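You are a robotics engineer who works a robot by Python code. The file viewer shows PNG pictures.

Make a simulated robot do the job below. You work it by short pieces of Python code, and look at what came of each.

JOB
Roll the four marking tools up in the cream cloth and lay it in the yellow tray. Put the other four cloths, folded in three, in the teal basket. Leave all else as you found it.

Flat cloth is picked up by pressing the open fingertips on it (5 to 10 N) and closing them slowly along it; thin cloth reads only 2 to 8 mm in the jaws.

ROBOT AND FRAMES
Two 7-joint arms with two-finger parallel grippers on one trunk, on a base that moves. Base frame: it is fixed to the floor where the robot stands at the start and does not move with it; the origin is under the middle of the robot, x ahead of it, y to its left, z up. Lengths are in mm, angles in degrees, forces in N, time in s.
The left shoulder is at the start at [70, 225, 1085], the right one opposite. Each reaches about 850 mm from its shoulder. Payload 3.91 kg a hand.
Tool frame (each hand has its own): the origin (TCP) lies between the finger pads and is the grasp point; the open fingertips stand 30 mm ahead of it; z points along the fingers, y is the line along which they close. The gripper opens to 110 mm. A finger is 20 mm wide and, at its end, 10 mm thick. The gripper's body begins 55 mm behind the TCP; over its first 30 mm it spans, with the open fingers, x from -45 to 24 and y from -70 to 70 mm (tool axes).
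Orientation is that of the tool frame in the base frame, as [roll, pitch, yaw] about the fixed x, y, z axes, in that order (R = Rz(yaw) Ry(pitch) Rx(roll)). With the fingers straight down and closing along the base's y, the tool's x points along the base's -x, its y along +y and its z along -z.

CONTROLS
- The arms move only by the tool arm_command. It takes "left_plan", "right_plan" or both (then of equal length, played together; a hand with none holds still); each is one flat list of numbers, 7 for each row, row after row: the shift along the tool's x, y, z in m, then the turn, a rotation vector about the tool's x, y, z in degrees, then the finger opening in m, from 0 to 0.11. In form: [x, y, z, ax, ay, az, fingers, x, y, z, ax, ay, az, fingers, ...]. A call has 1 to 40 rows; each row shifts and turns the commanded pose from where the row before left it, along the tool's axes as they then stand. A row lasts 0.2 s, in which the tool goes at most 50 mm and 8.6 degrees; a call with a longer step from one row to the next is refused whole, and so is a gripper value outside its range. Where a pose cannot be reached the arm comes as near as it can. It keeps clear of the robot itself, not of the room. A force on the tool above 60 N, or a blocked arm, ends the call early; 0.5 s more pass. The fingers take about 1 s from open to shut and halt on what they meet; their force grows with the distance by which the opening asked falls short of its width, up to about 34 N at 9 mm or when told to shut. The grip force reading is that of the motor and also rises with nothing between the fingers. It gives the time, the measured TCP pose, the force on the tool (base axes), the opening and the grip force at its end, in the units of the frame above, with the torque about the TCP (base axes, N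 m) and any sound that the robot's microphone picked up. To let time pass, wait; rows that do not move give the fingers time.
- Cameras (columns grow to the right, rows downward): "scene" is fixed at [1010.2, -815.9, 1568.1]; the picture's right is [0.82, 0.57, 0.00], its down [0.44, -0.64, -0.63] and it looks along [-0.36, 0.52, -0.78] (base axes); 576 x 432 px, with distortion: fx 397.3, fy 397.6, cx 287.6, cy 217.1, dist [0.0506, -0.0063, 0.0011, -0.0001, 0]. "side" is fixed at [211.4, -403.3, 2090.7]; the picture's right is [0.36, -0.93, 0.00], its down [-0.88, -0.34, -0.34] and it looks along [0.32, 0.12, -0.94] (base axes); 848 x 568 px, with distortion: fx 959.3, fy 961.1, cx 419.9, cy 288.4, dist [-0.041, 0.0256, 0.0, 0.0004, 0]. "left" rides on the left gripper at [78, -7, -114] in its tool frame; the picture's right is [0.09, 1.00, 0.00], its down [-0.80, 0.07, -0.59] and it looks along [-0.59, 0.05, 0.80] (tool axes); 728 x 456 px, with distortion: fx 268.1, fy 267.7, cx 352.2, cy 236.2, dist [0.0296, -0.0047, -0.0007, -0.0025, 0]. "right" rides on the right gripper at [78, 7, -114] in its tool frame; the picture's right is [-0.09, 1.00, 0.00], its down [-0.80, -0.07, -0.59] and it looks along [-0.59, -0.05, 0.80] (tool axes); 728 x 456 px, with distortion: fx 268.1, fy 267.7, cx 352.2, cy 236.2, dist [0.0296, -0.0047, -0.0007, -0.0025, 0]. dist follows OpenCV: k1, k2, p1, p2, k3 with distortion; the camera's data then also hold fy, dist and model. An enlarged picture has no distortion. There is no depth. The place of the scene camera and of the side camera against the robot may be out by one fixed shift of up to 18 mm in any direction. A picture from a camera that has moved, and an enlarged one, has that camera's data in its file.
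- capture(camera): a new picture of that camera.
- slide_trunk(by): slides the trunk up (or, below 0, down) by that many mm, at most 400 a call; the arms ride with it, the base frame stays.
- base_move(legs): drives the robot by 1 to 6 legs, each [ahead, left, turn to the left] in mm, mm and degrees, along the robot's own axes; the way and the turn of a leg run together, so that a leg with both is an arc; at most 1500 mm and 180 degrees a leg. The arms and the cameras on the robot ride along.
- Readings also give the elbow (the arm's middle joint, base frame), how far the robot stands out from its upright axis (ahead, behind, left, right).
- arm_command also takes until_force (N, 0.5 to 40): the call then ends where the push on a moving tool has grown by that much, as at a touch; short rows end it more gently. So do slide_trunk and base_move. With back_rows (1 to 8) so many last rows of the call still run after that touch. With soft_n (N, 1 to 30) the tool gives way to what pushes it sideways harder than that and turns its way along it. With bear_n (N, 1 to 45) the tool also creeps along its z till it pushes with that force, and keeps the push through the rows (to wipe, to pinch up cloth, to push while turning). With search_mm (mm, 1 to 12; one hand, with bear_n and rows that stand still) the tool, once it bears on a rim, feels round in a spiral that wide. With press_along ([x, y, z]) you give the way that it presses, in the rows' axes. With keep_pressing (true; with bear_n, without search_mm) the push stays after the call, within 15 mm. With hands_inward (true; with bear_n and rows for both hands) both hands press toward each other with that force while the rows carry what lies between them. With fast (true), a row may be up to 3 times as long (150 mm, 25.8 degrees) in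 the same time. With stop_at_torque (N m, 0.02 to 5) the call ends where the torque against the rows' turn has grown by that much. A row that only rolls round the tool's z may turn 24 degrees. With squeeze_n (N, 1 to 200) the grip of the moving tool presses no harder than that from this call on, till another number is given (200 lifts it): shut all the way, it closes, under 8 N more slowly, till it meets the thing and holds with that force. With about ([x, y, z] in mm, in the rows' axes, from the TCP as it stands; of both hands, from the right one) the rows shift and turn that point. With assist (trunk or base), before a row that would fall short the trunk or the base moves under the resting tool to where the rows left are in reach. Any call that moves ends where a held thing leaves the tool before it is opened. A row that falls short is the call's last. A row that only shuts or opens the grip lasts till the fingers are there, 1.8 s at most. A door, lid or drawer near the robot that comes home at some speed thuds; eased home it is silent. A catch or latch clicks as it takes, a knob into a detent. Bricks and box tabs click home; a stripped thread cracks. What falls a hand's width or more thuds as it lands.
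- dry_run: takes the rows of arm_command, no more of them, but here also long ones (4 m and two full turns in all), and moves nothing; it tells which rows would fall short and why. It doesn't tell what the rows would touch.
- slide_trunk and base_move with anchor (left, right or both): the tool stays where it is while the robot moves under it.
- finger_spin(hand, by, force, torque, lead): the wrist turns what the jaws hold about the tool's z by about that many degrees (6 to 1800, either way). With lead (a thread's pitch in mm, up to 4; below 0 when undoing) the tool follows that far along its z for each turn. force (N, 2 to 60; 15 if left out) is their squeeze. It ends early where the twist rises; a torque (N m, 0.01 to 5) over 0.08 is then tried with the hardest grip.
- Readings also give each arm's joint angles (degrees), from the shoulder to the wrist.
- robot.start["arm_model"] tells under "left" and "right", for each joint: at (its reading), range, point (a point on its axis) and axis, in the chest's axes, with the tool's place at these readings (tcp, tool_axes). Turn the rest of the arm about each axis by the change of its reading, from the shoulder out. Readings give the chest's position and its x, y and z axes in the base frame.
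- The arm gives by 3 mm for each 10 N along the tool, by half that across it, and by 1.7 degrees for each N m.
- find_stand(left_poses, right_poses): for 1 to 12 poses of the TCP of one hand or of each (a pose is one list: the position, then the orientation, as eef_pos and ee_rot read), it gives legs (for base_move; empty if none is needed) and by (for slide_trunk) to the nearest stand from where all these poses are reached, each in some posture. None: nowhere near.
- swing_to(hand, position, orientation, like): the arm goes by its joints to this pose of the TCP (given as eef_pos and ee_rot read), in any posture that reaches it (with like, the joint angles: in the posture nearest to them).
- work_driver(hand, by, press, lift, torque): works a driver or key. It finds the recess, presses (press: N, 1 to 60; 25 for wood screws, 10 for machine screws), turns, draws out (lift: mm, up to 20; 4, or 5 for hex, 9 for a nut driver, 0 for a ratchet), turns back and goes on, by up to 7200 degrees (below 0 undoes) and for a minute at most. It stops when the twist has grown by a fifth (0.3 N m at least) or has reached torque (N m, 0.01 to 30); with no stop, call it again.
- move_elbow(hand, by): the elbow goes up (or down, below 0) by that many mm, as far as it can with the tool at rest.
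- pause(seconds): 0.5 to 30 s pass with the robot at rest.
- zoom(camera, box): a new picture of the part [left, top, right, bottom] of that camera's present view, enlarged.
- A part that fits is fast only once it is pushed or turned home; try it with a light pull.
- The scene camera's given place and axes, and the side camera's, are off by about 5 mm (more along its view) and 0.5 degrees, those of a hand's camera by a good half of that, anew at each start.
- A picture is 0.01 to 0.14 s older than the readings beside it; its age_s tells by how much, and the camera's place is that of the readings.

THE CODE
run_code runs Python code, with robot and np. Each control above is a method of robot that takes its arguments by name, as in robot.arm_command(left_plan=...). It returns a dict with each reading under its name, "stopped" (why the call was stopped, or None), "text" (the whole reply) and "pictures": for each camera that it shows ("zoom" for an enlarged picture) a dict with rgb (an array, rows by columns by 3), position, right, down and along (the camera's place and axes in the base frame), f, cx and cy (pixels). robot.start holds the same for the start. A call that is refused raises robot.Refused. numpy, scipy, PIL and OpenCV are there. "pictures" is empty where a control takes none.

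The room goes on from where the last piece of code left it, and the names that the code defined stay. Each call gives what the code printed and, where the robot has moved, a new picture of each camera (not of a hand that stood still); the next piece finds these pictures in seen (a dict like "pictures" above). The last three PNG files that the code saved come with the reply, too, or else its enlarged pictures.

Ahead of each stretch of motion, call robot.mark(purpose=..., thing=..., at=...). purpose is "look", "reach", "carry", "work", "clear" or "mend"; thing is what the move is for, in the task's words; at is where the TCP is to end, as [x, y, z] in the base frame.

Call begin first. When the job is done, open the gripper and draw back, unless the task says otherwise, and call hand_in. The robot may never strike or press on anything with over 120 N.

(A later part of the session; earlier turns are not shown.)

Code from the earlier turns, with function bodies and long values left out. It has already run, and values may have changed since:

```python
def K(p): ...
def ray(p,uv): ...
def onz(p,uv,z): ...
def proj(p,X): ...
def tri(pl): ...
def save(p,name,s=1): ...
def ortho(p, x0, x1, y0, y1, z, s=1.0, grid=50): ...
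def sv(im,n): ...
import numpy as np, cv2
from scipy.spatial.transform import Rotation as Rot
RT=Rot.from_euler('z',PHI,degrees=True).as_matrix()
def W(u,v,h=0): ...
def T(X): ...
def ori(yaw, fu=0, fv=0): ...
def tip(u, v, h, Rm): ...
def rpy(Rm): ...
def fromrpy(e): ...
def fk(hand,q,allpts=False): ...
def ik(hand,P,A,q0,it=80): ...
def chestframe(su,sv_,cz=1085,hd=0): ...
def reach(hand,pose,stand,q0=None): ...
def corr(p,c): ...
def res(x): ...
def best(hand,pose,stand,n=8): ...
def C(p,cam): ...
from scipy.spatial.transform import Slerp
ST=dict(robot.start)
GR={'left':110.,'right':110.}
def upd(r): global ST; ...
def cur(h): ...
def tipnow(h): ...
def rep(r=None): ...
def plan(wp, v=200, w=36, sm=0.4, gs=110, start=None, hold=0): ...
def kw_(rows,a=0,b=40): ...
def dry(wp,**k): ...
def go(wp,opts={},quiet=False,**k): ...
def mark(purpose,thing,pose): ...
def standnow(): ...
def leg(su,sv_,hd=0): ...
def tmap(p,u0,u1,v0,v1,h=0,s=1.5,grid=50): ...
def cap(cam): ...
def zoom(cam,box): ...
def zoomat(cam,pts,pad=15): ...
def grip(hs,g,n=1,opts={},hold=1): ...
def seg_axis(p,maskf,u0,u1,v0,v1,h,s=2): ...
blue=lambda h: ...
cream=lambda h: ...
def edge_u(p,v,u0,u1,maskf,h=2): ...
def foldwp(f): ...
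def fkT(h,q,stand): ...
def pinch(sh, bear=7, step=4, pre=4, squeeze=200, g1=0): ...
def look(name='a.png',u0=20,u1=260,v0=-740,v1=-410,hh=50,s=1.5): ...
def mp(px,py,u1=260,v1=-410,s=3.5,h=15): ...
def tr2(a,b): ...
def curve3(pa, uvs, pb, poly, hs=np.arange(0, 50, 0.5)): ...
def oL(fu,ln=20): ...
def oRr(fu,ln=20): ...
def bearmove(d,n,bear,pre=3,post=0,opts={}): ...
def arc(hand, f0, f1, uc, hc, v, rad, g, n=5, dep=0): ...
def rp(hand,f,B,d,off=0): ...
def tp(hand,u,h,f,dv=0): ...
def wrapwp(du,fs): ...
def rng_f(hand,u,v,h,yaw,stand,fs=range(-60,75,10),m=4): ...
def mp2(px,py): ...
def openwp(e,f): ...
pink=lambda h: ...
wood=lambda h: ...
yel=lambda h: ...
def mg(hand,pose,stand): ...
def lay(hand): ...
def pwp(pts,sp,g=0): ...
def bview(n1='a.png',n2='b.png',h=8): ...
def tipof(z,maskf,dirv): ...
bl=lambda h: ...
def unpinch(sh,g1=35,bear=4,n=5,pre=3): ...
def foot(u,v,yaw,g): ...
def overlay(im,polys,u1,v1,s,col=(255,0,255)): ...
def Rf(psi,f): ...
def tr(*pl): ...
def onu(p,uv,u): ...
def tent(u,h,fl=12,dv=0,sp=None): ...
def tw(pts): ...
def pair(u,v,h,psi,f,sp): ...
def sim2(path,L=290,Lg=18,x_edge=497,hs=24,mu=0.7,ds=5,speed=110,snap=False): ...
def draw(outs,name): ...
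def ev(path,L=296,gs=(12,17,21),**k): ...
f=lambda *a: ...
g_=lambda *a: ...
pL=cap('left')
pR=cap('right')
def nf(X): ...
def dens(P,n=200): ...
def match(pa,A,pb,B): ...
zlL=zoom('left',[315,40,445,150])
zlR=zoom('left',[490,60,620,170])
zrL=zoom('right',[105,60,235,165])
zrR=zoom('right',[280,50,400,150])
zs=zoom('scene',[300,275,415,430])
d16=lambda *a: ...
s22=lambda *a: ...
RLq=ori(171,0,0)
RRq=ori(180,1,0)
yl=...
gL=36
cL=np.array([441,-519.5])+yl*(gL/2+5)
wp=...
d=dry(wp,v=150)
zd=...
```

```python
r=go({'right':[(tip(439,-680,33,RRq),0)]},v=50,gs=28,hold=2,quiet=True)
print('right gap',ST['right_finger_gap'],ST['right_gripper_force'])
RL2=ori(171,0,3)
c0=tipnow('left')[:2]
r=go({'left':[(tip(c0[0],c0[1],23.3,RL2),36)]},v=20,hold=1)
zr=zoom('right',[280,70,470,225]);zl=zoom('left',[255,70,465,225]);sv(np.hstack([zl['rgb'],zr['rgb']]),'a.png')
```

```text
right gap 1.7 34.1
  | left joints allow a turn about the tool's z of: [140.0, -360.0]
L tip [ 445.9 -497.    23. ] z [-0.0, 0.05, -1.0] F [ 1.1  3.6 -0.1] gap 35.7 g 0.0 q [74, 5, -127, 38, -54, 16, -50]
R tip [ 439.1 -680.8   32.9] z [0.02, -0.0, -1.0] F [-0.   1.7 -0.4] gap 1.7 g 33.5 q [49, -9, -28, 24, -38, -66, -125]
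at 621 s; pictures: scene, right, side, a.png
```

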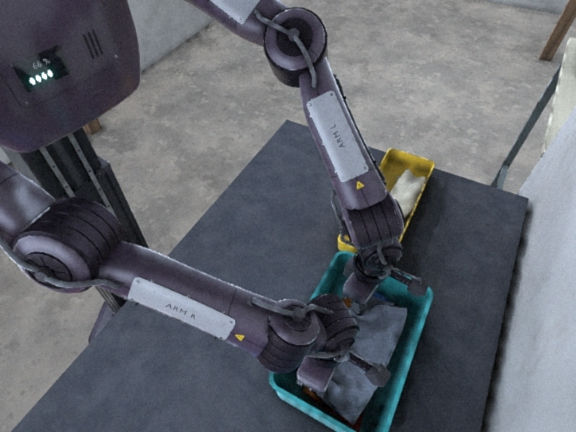

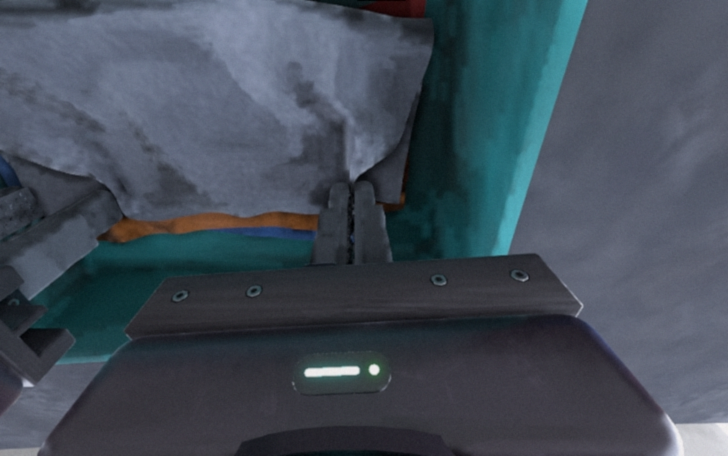

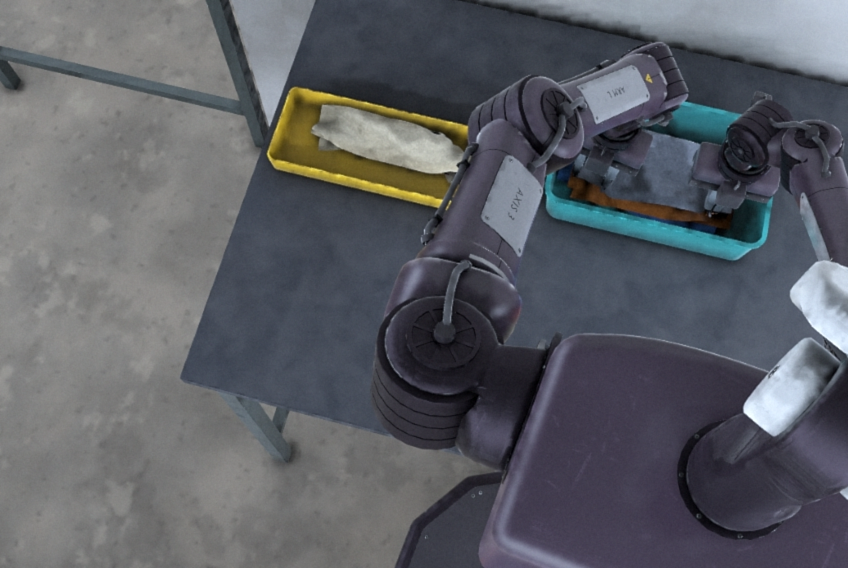

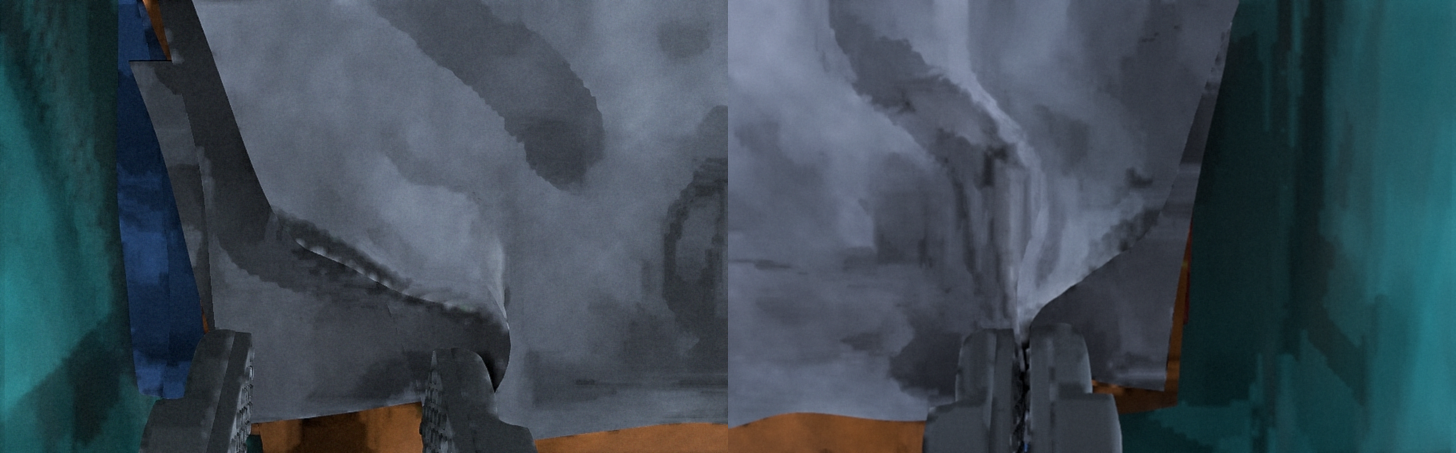

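```python
za=zoom('left',[335,140,435,225]);zb=zoom('right',[20,150,180,255]);zc=zoom('side',[575,155,645,205])
br=lambda z,a=1.9:cv2.convertScaleAbs(z['rgb'],alpha=a)
sv(br(za),'a.png');sv(br(zb),'b.png');sv(br(zc),'c.png')
```

```text
at 621 s; pictures: a.png, b.png, c.png
```

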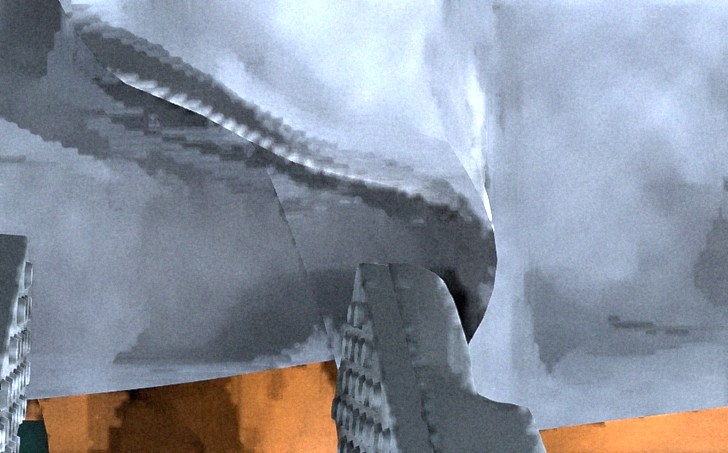

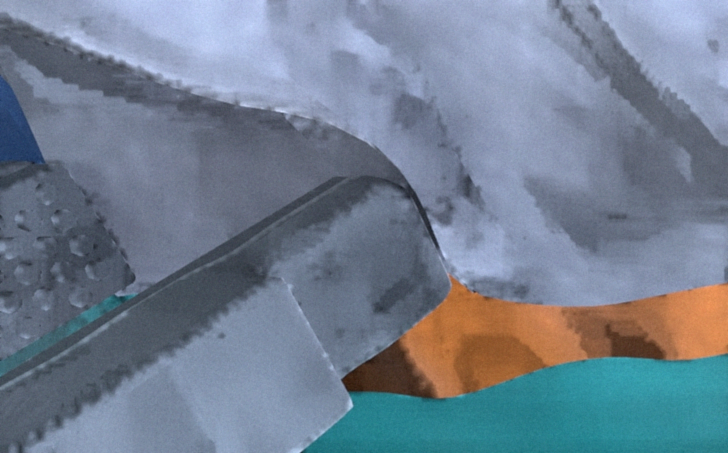

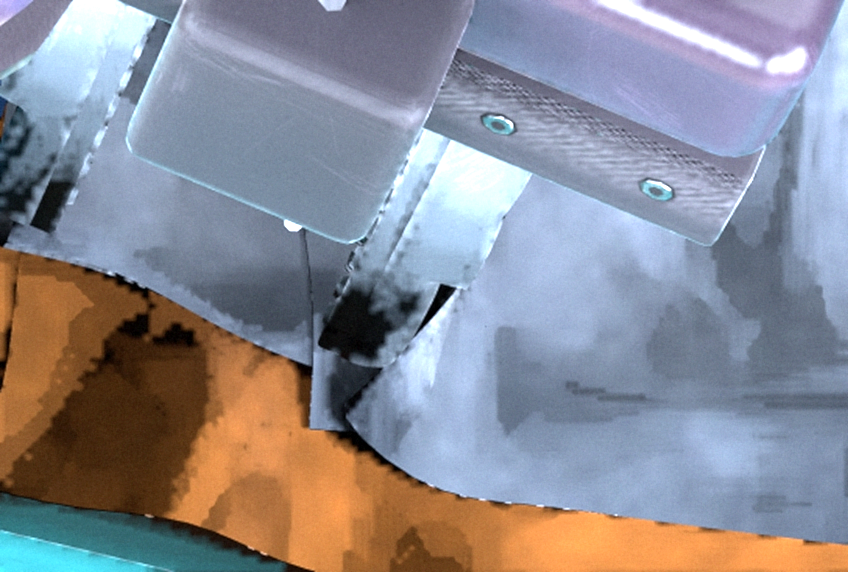

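```python
import inspect
print(tipnow('left'), tipnow('right'), GR)
```

```text
[ 445.9 -497.    23. ] [ 439.1 -680.8   32.9] {'left': np.float64(36.0), 'right': np.float64(0.0)}
at 621 s; pictures: none, as the robot has not moved
```

```python
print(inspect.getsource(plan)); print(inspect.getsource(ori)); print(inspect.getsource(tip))
bview(h=30)
pL=cap('left');pR=cap('right')
sv(np.hstack([pL['rgb'],pR['rgb']]),'c.png')
rep()
```

```text
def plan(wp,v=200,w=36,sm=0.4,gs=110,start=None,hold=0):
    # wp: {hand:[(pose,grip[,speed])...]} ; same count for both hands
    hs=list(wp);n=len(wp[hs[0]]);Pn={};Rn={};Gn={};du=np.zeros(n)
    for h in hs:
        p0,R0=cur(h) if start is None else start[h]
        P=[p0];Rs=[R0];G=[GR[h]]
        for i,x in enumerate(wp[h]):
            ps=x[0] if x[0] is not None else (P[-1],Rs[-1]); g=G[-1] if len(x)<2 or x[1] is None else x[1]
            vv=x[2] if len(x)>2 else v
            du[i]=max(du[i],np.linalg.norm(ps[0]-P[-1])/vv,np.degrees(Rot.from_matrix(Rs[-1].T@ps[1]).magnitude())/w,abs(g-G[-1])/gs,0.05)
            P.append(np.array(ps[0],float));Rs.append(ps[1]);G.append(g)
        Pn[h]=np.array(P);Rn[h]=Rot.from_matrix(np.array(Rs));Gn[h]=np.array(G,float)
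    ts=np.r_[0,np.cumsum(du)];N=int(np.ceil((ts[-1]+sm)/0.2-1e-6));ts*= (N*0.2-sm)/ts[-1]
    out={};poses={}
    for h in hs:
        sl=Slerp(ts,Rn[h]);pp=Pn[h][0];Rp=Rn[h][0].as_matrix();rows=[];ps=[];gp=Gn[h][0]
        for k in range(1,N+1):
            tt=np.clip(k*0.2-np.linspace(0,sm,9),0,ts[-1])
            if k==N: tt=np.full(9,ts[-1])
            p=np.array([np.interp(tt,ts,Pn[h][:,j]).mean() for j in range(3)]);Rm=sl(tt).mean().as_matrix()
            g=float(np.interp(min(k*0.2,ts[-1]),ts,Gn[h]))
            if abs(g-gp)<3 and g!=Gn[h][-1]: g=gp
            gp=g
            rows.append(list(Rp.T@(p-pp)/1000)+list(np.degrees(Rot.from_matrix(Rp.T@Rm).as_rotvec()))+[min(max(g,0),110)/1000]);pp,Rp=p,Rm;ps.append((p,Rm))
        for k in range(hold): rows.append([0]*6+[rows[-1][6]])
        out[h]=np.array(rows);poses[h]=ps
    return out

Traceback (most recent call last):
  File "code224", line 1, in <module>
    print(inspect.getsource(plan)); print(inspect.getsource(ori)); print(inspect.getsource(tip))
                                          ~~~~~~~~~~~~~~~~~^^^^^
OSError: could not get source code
at 621 s; pictures: none, as the robot has not moved
```

```python
bview(h=30)
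pL=cap('left');pR=cap('right')
sv(np.hstack([pL['rgb'],pR['rgb']]),'c.png')
rep()
```

```text
L tip [ 445.9 -497.    23. ] z [-0.0, 0.05, -1.0] F [ 1.1  3.6 -0.1] gap 35.7 g 0.0 q [74, 5, -127, 38, -54, 16, -50]
R tip [ 439.1 -680.8   32.9] z [0.02, -0.0, -1.0] F [-0.   1.7 -0.4] gap 1.7 g 33.5 q [49, -9, -28, 24, -38, -66, -125]
at 621 s; pictures: b.png, a.png, c.png
```

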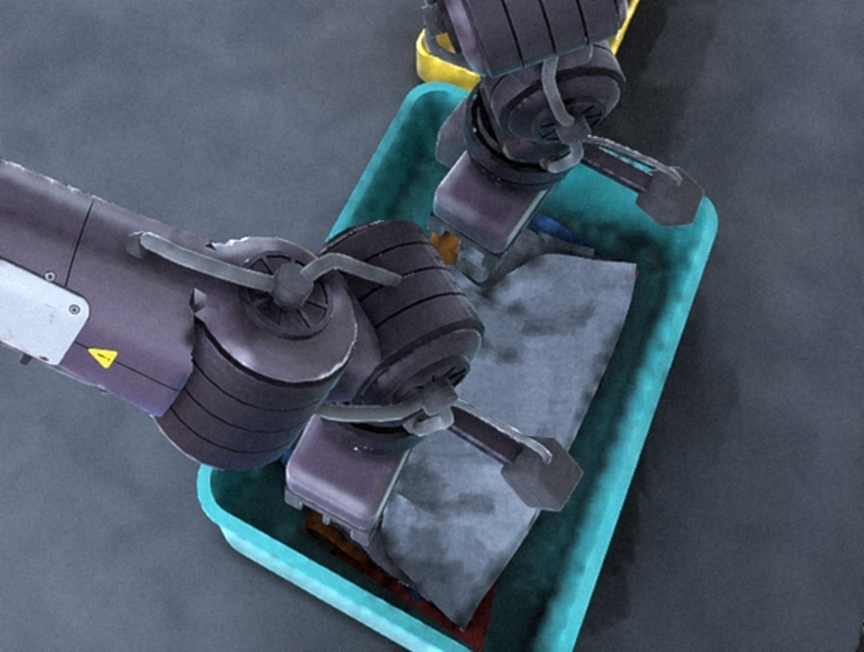

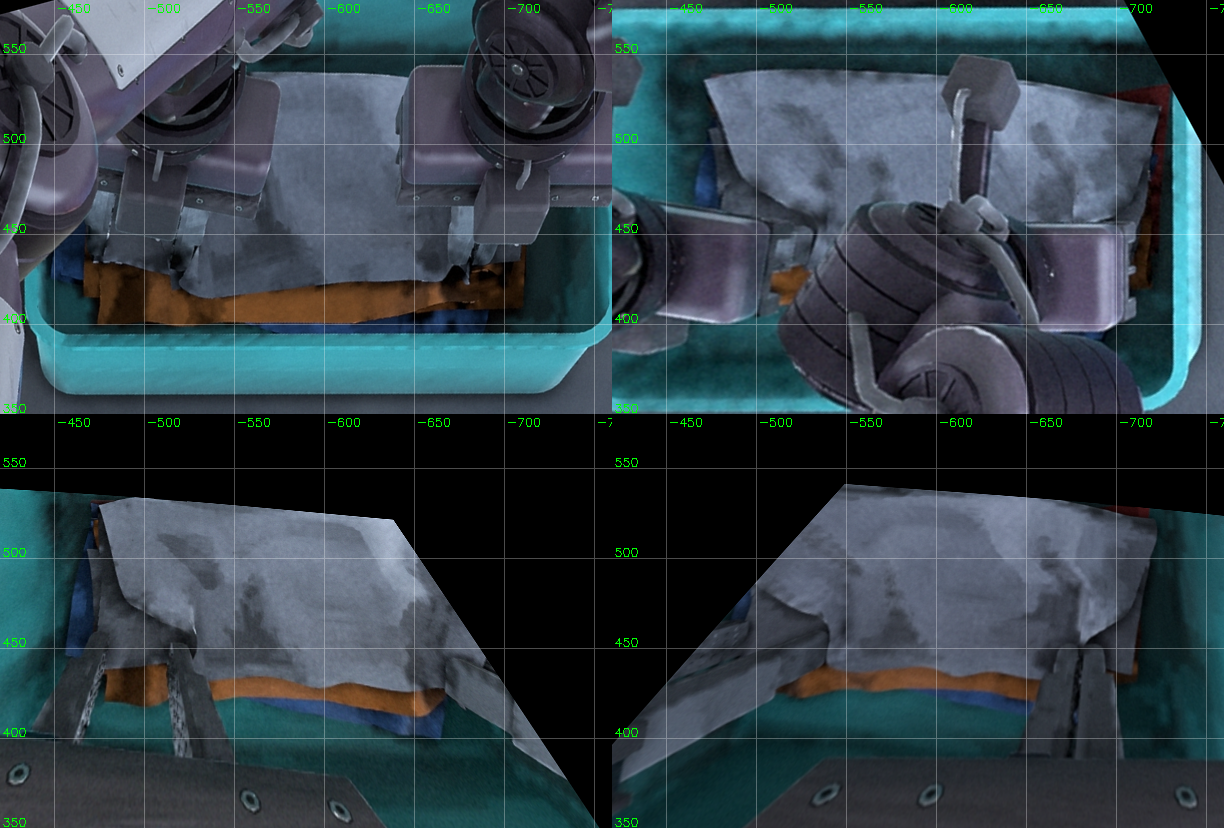

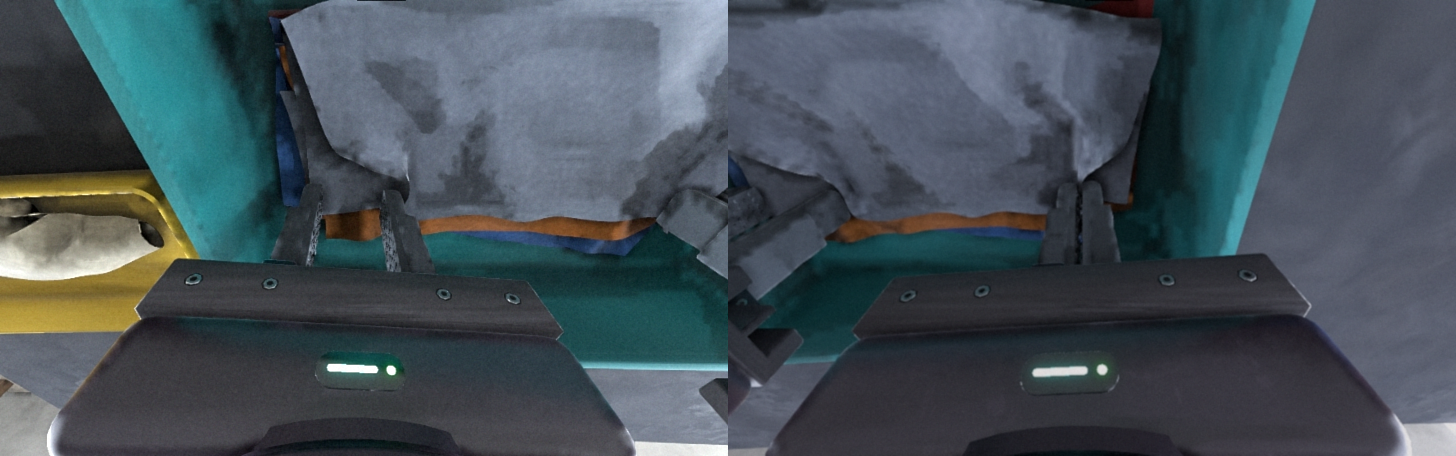

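```python
RL=cur('left')[1];RR=cur('right')[1]
wp={'left':[(tip(446,-497,21.5,RL),36,20),(tip(443,-480,21.5,RL),13,15)],
    'right':[(tip(439,-681,33,RR),0,20),(tip(437,-694,33,RR),0,15)]}
d=dry(wp,gs=20)
if 'every row' in d['text']:
    mark('work','grey cloth',wp['left'][-1][0])
    r=go(wp,gs=20,hold=1)
    bview(h=30)
```

```text
dry 9 rows: every row is in reach
  | left joints allow a turn about the tool's z of: [140.0, -360.0]
  | right joints allow a turn about the tool's z of: [100.0, -60.0]
L tip [ 442.3 -480.3   21.7] z [-0.0, 0.05, -1.0] F [ 1.9  0.1 -0.4] gap 13.0 g 0.1 q [74, 9, -126, 42, -54, 14, -50]
R tip [ 437.  -693.6   32.7] z [0.02, -0.0, -1.0] F [ 0.2  2.1 -0.2] gap 1.7 g 33.4 q [48, -7, -28, 27, -41, -66, -124]
at 623 s; pictures: scene, right, left, side, b.png, a.png
```

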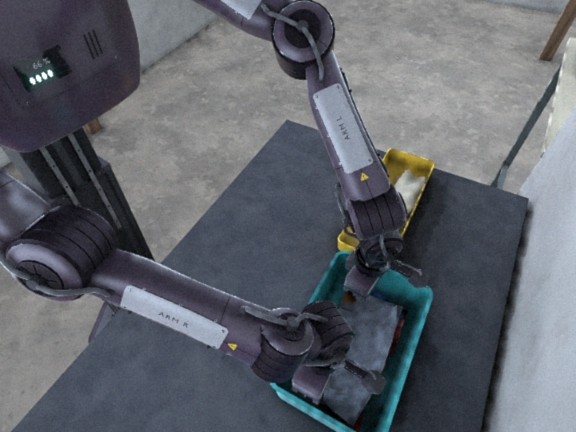

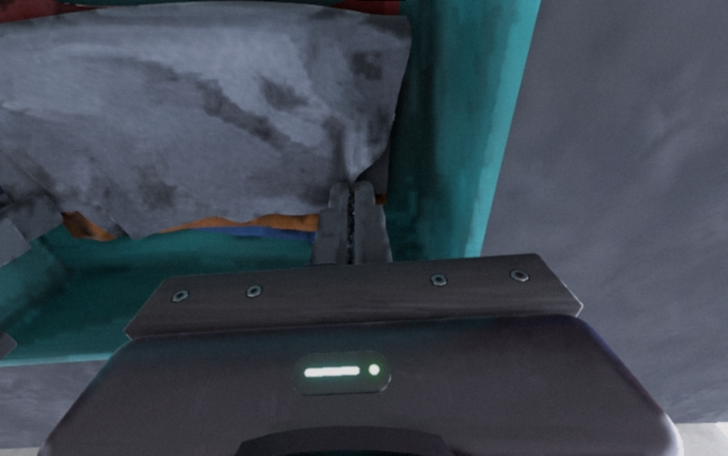

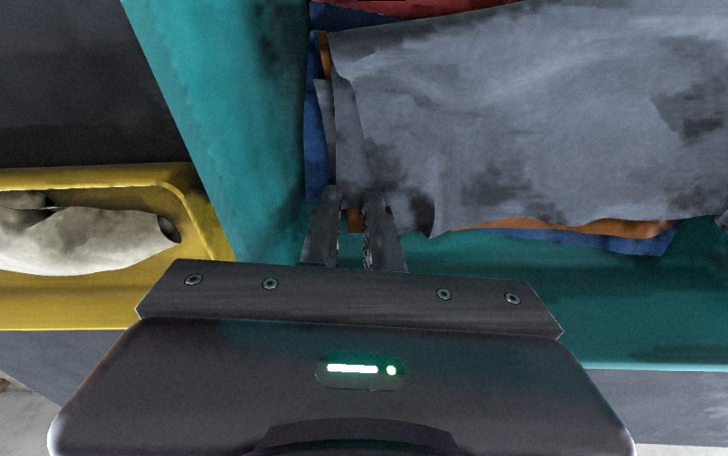

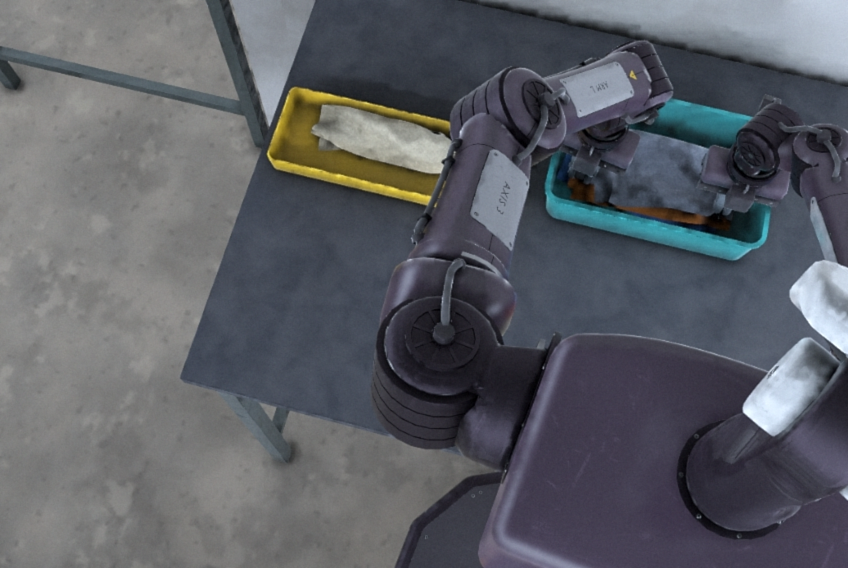

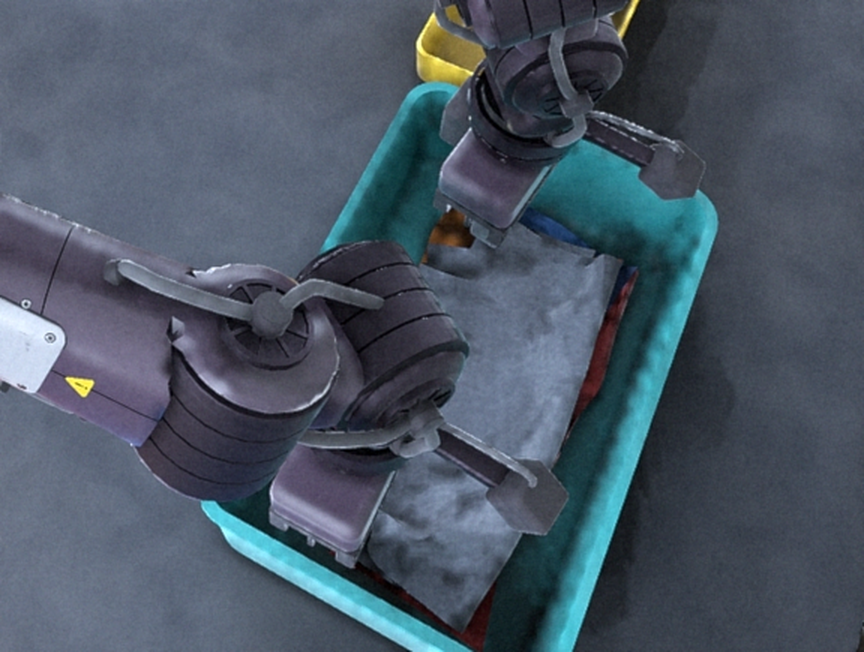

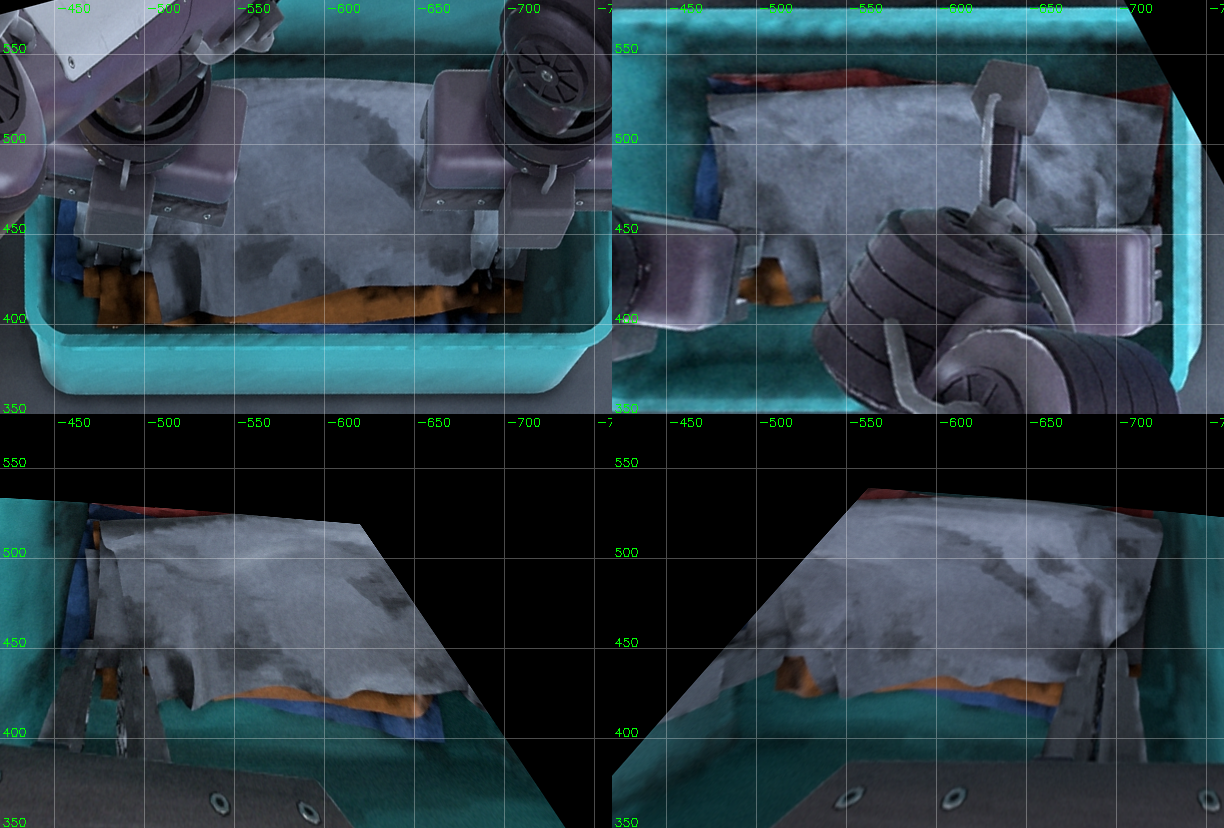

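```python
z1=zoom('left',[280,120,480,270]);z2=zoom('right',[270,100,470,250])
a=z1['rgb'];b=z2['rgb']
sv(np.hstack([a,b]) if a.shape[0]==b.shape[0] else a,'a.png')
zs=zoomat('scene',[(400,-450,20),(540,-450,20),(540,-560,20),(400,-560,20)],4);save(zs,'b.png',1.5)
```

```text
at 623 s; pictures: a.png, b.png
```

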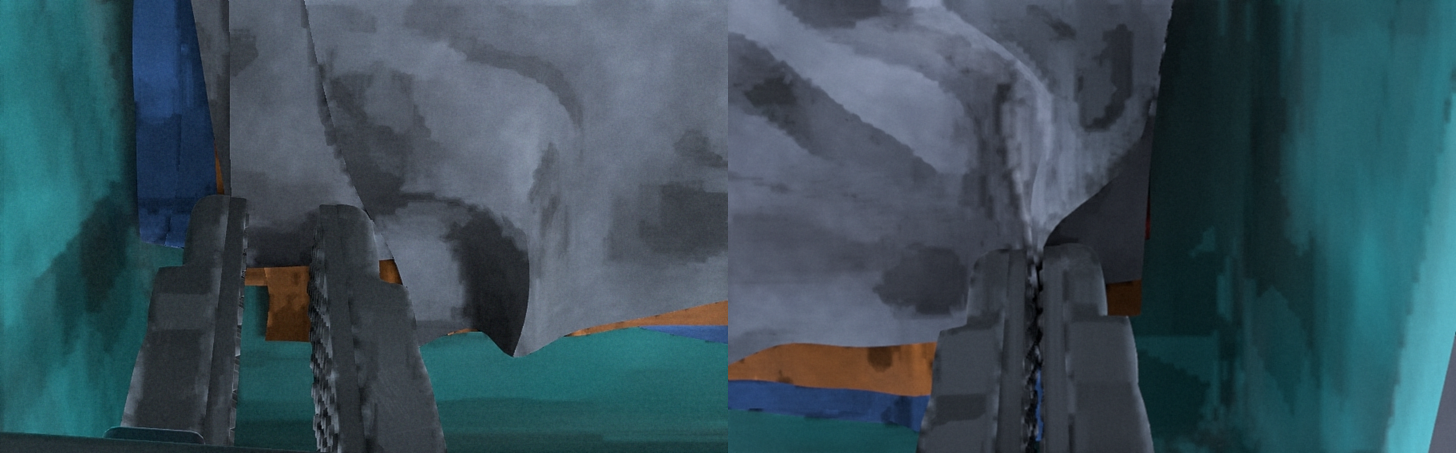

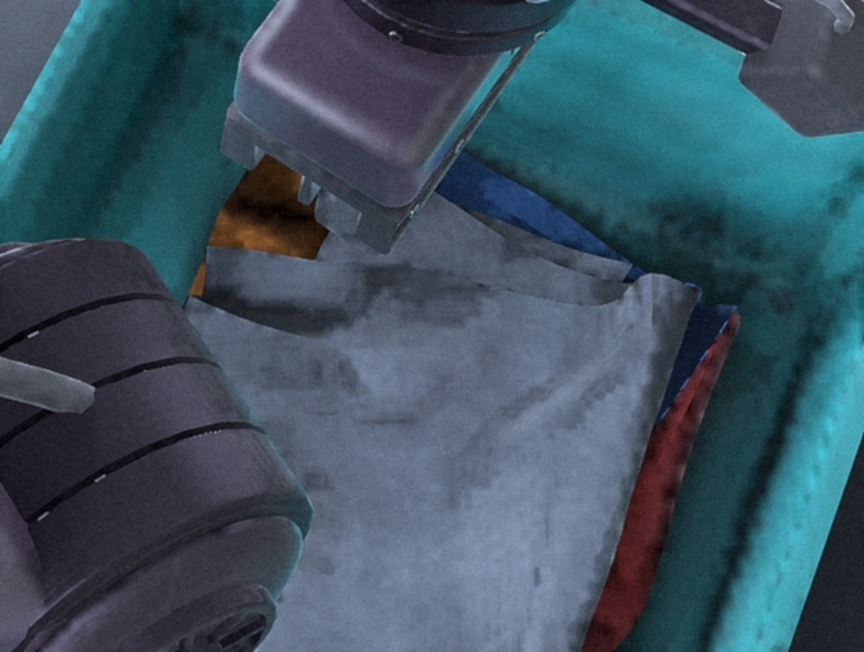

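```python
RL=cur('left')[1];RR=cur('right')[1]
wp={'right':[(tip(437,-695,27,RR),0,20),(tip(437,-702,26,RR),22,12)]}
d=dry(wp,gs=22)
wp2={'left':[(tip(442,-480,50,RL),13,60),(tip(435,-485,110,RL),30,150)],
     'right':[(tip(437,-702,50,RR),22,60),(tip(430,-698,110,RR),30,150)]}
if 'every row' in d['text']:
    mark('work','grey cloth',wp['right'][-1][0])
    r=go(wp,gs=22,hold=2)
    z2=zoom('right',[270,100,470,250]);save(z2,'c.png',1)
    d=dry(wp2)
    if 'every row' in d['text'] and not r['stopped']:
        mark('clear','grey cloth',wp2['right'][-1][0])
        r=go(wp2)
    bview(h=34)
```

```text
dry 9 rows: every row is in reach
  | right joints allow a turn about the tool's z of: [110.0, -50.0]
L tip [ 442.4 -479.6   21.4] z [-0.0, 0.05, -1.0] F [1.8 1.7 1.1] gap 13.0 g 0.1 q [74, 9, -126, 42, -54, 14, -50]
R tip [ 437.3 -702.4   25.8] z [0.02, 0.0, -1.0] F [-0.8  1.  -1.2] gap 22.3 g 0.1 q [48, -6, -28, 26, -40, -65, -125]
dry 7 rows: every row is in reach
  | left joints allow a turn about the tool's z of: [140.0, -240.0]
  | right joints allow a turn about the tool's z of: [160.0, -150.0]
L tip [ 434.6 -485.2  110.1] z [-0.0, 0.05, -1.0] F [ 2.7  3.9 -1.5] gap 29.9 g 0.0 q [86, 18, -120, 62, -62, 9, -45]
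R tip [ 429.8 -697.3  109.1] z [0.02, -0.01, -1.0] F [-0.4  1.5 -1. ] gap 30.4 g 0.2 q [44, -6, -16, 44, -62, -83, -109]
at 628 s; pictures: scene, right, left, side, c.png, b.png, a.png
```

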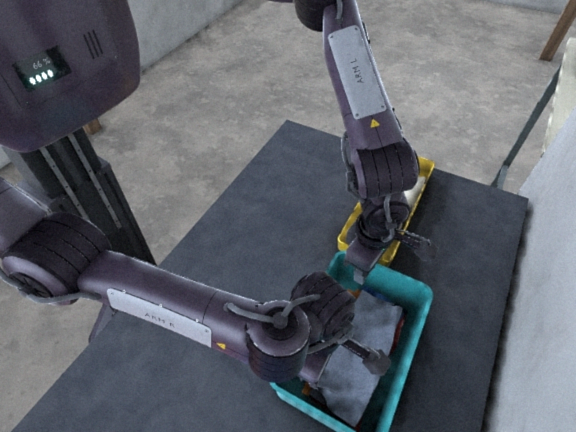

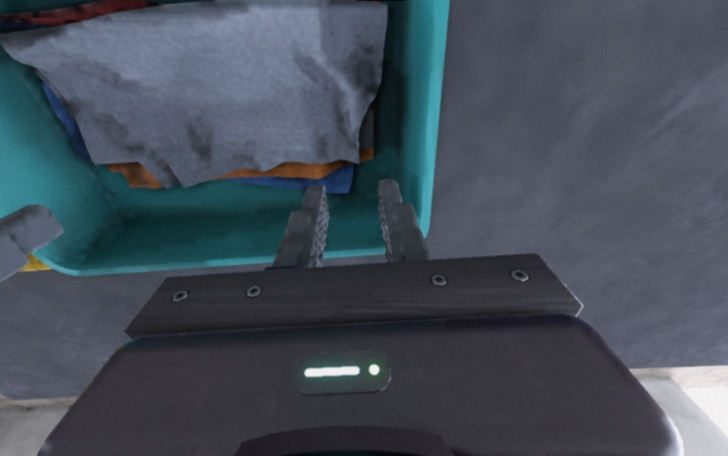

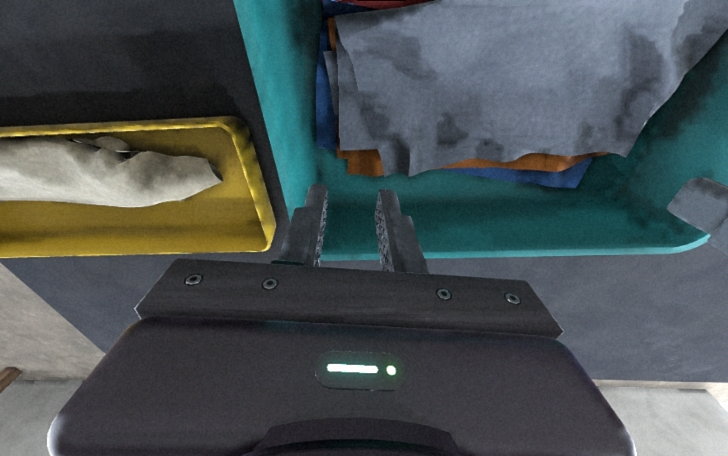

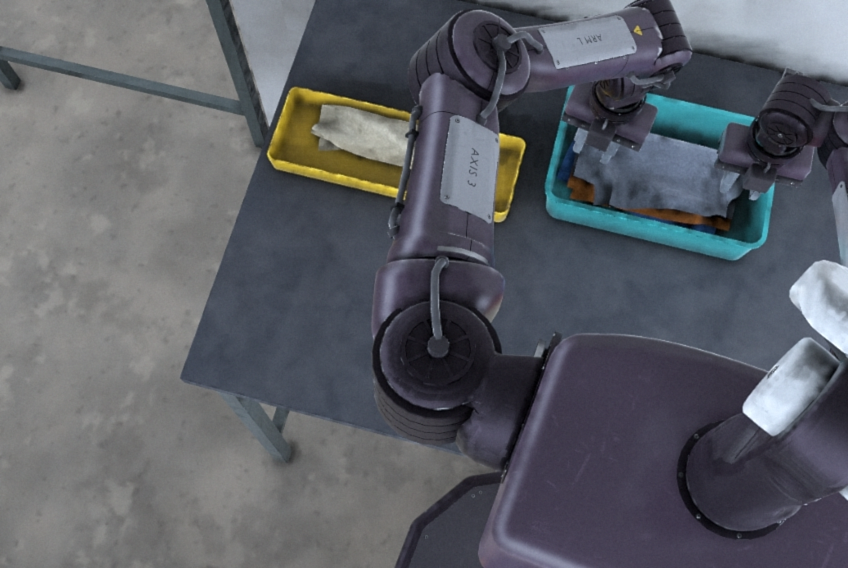

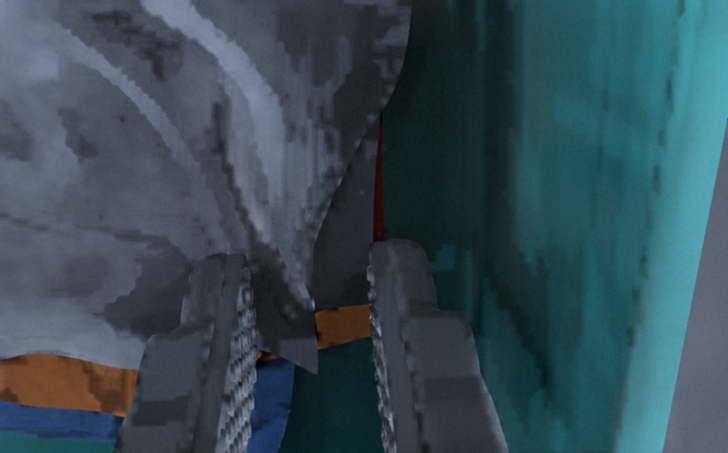

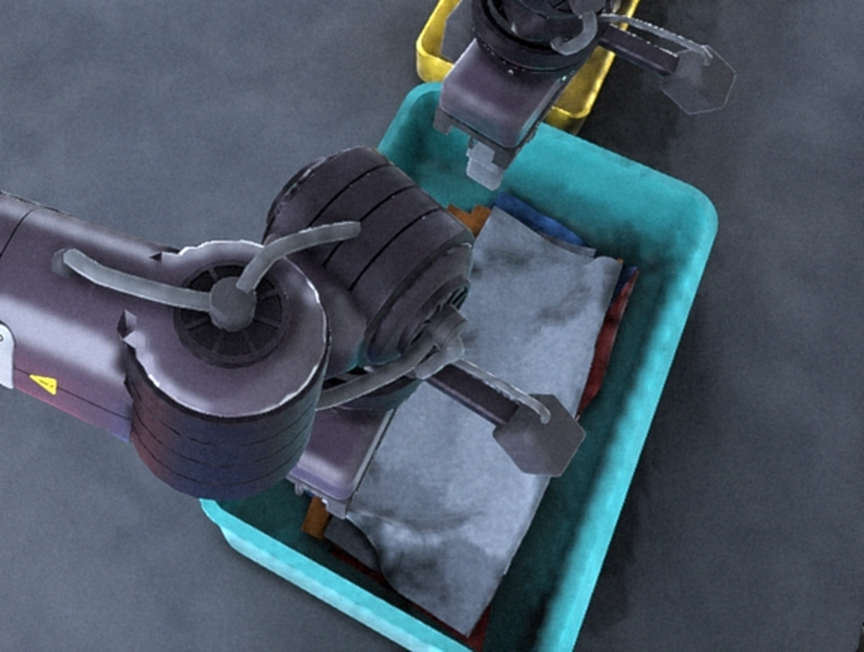

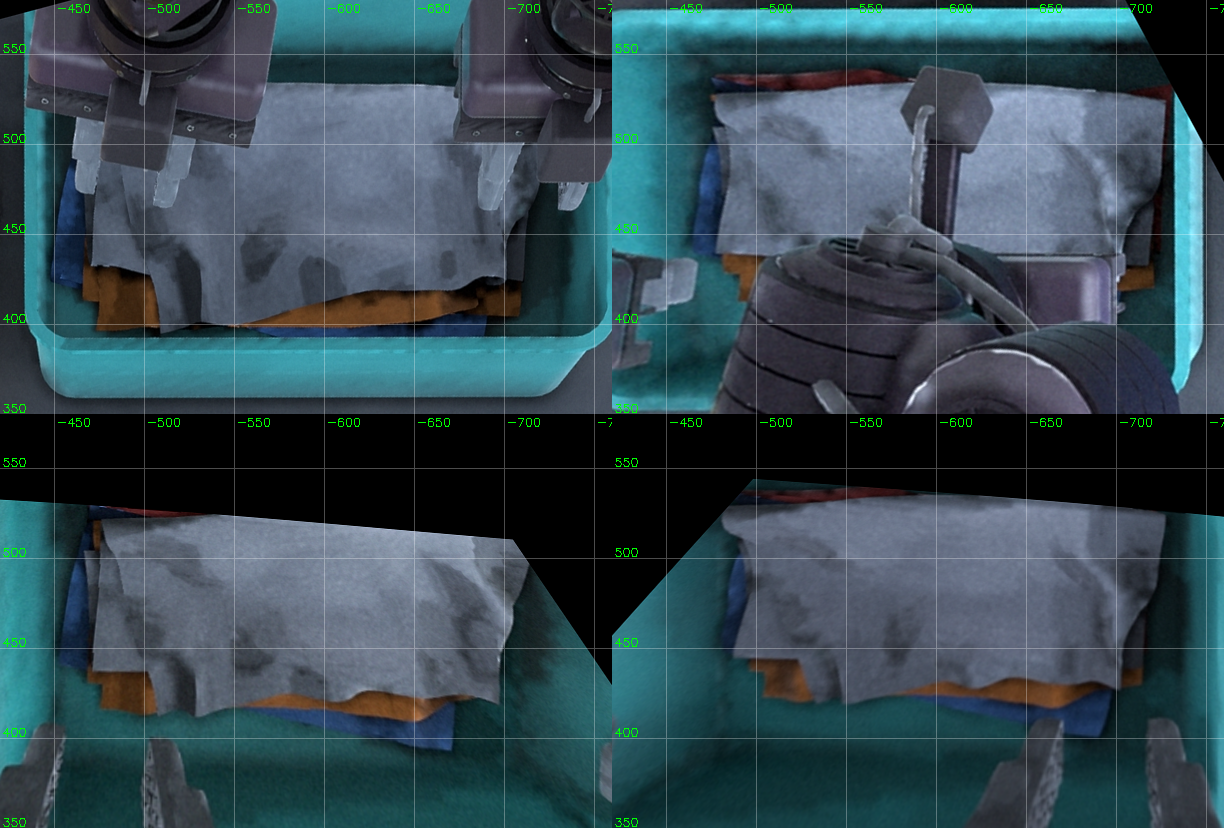

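```python
RL=cur('left')[1];RR=cur('right')[1]
wp={'left':[(tip(410,-470,160,RL),45),(tip(270,-420,210,RL),80)],
    'right':[(tip(405,-712,160,RR),45),(tip(270,-790,210,RR),80)]}
d=dry(wp)
if 'every row' in d['text']:
    mark('clear','teal basket',wp['right'][-1][0])
    r=go(wp)
    zs=zoomat('scene',[(350,-420,0),(580,-420,0),(580,-770,0),(350,-770,0),(350,-420,120)],4);save(zs,'b.png',1.5)
    zd=zoomat('side',[(350,-420,0),(580,-420,0),(580,-770,0),(350,-770,0),(580,-770,83)],4);save(zd,'a.png',1.2)
    zt=zoom('side',[255,70,545,240]);save(zt,'c.png',1.2)
```

```text
dry 8 rows: right hand would fall short: row 7 (row 7: joint 6, 7 at its end (1 is at the shoulder); short by 18.0 mm and 0.0 degrees; another posture of the arm reaches the last pose; with assist the robot looks for a place from which the rows are in reach)
at 628 s; pictures: scene, side
```

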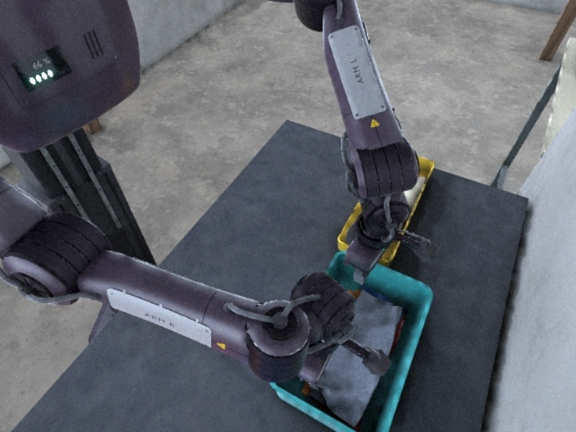

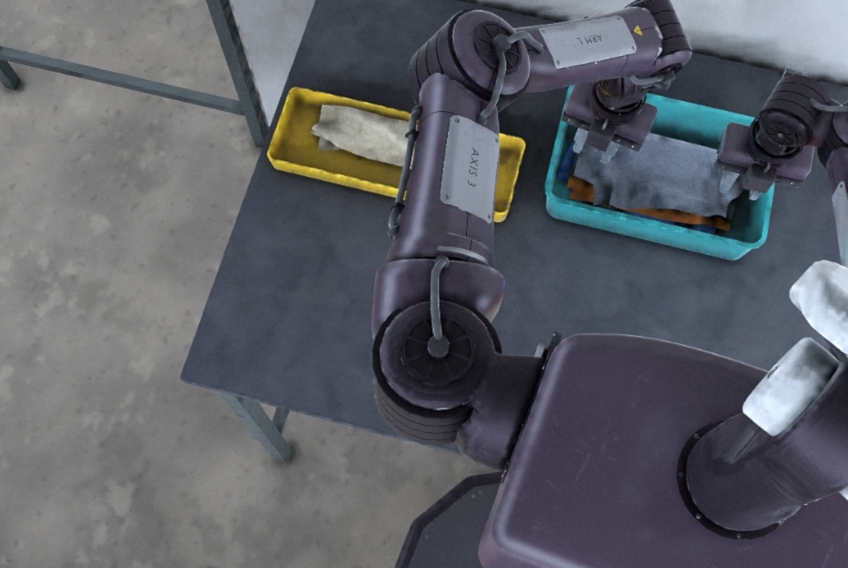

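```python
cands={}
for nm,(pp,o) in {'a':((270,-790,210),(180,20,0)),'b':((270,-790,210),(180,0,20)),'c':((270,-790,210),(180,0,-20)),'d':((290,-760,190),(180,15,0)),'e':((270,-790,210),(180,15,15))}.items():
    R2=ori(*o)
    R1=Slerp([0,1],Rot.from_matrix([RR,R2]))(0.3).as_matrix()
    wp={'left':[(tip(410,-470,160,RL),45),(tip(270,-420,210,RL),80)],
        'right':[(tip(405,-712,160,R1),45),(tip(*pp,R2),80)]}
    print(nm,np.round(R2[:,2]@RT,2));d=dry(wp);cands[nm]=(wp,'every row' in d['text'])
```

```text
a [ 0.3  0.  -0.9]
dry 8 rows: every row is in reach
b [-0.   0.3 -0.9]
dry 8 rows: right hand would fall short: row 3, 4, 5, 6, 7, 8 (row 3: the arm would meet the robot's body; short by 26.0 mm and 3.0 degrees; another posture of the arm reaches the last pose; with assist the robot looks for a place from which the rows are in reach)
c [ 0.  -0.3 -0.9]
dry 8 rows: right hand would fall short: row 6, 7, 8 (row 6: joint 6 at its end (1 is at the shoulder); short by 33.0 mm and 3.0 degrees; another posture of the arm reaches the last pose; with assist the robot looks for a place from which the rows are in reach)
d [ 0.3 -0.  -1. ]
dry 8 rows: every row is in reach
e [ 0.3  0.3 -0.9]
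dry 8 rows: right hand would fall short: row 3, 4, 5, 6, 7, 8 (row 3: the arm would meet the robot's body; short by 24.0 mm and 2.0 degrees; another posture of the arm reaches the last pose; with assist the robot looks for a place from which the rows are in reach)
at 628 s; pictures: scene, side
```

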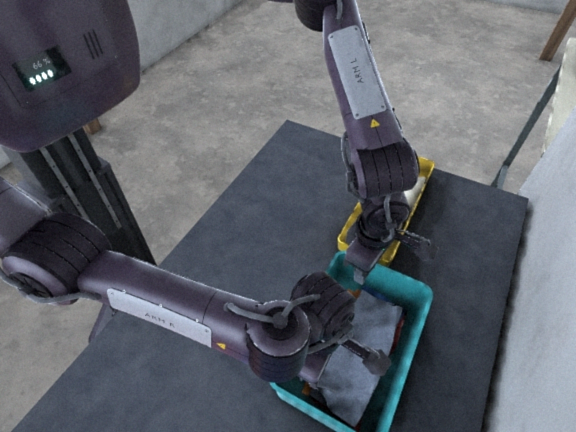

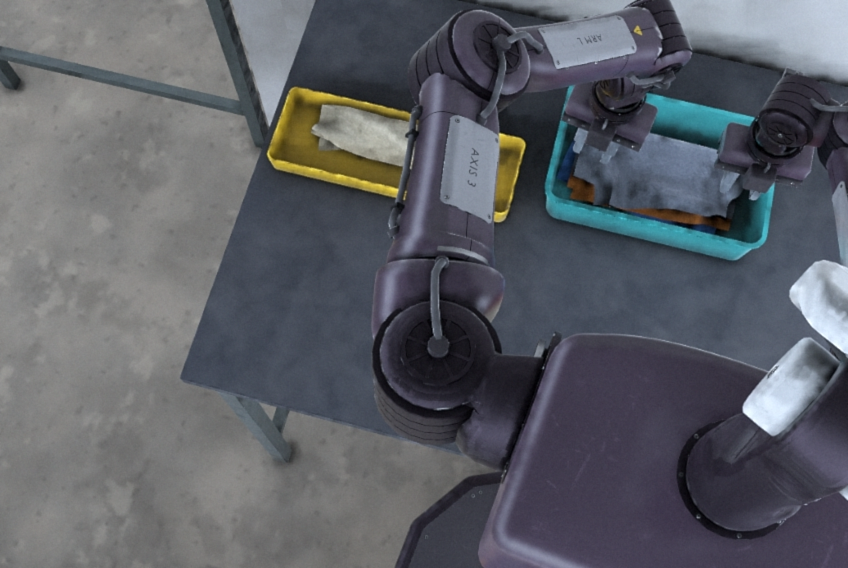

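```python
R2=ori(180,20,0);R1=Slerp([0,1],Rot.from_matrix([RR,R2]))(0.3).as_matrix()
L2=ori(175,20,0);L1=Slerp([0,1],Rot.from_matrix([RL,L2]))(0.3).as_matrix()
wp={'left':[(tip(410,-470,160,L1),50),(tip(260,-420,210,L2),100)],
    'right':[(tip(405,-712,160,R1),50),(tip(270,-790,210,R2),100)]}
d=dry(wp)
if 'every row' not in d['text']: wp=cands['a'][0]
mark('clear','teal basket',wp['right'][-1][0])
r=go(wp)
zs=zoomat('scene',[(350,-420,0),(580,-420,0),(580,-770,0),(350,-770,0),(350,-420,120)],4);save(zs,'b.png',1.5)
zd=zoomat('side',[(350,-420,0),(580,-420,0),(580,-770,0),(350,-770,0),(580,-770,83)],4);save(zd,'a.png',1.2)
zt=zoom('side',[255,70,545,240]);save(zt,'c.png',1.2)
```

```text
dry 8 rows: every row is in reach
  | left joints allow a turn about the tool's z of: [160.0, -190.0]
  | right joints allow a turn about the tool's z of: [150.0, -10.0]
L tip [ 259.9 -420.5  209.9] z [0.34, 0.0, -0.94] F [2.3 3.  0.2] gap 99.8 g 0.1 q [101, 58, -122, 134, -65, -31, -19]
R tip [ 270.4 -790.8  209.7] z [0.34, -0.0, -0.94] F [ 0.2  0.4 -1.1] gap 99.8 g 0.2 q [-8, -8, -1, 125, -37, -98, -151]
at 632 s; pictures: scene, right, left, side, b.png, a.png, c.png
```

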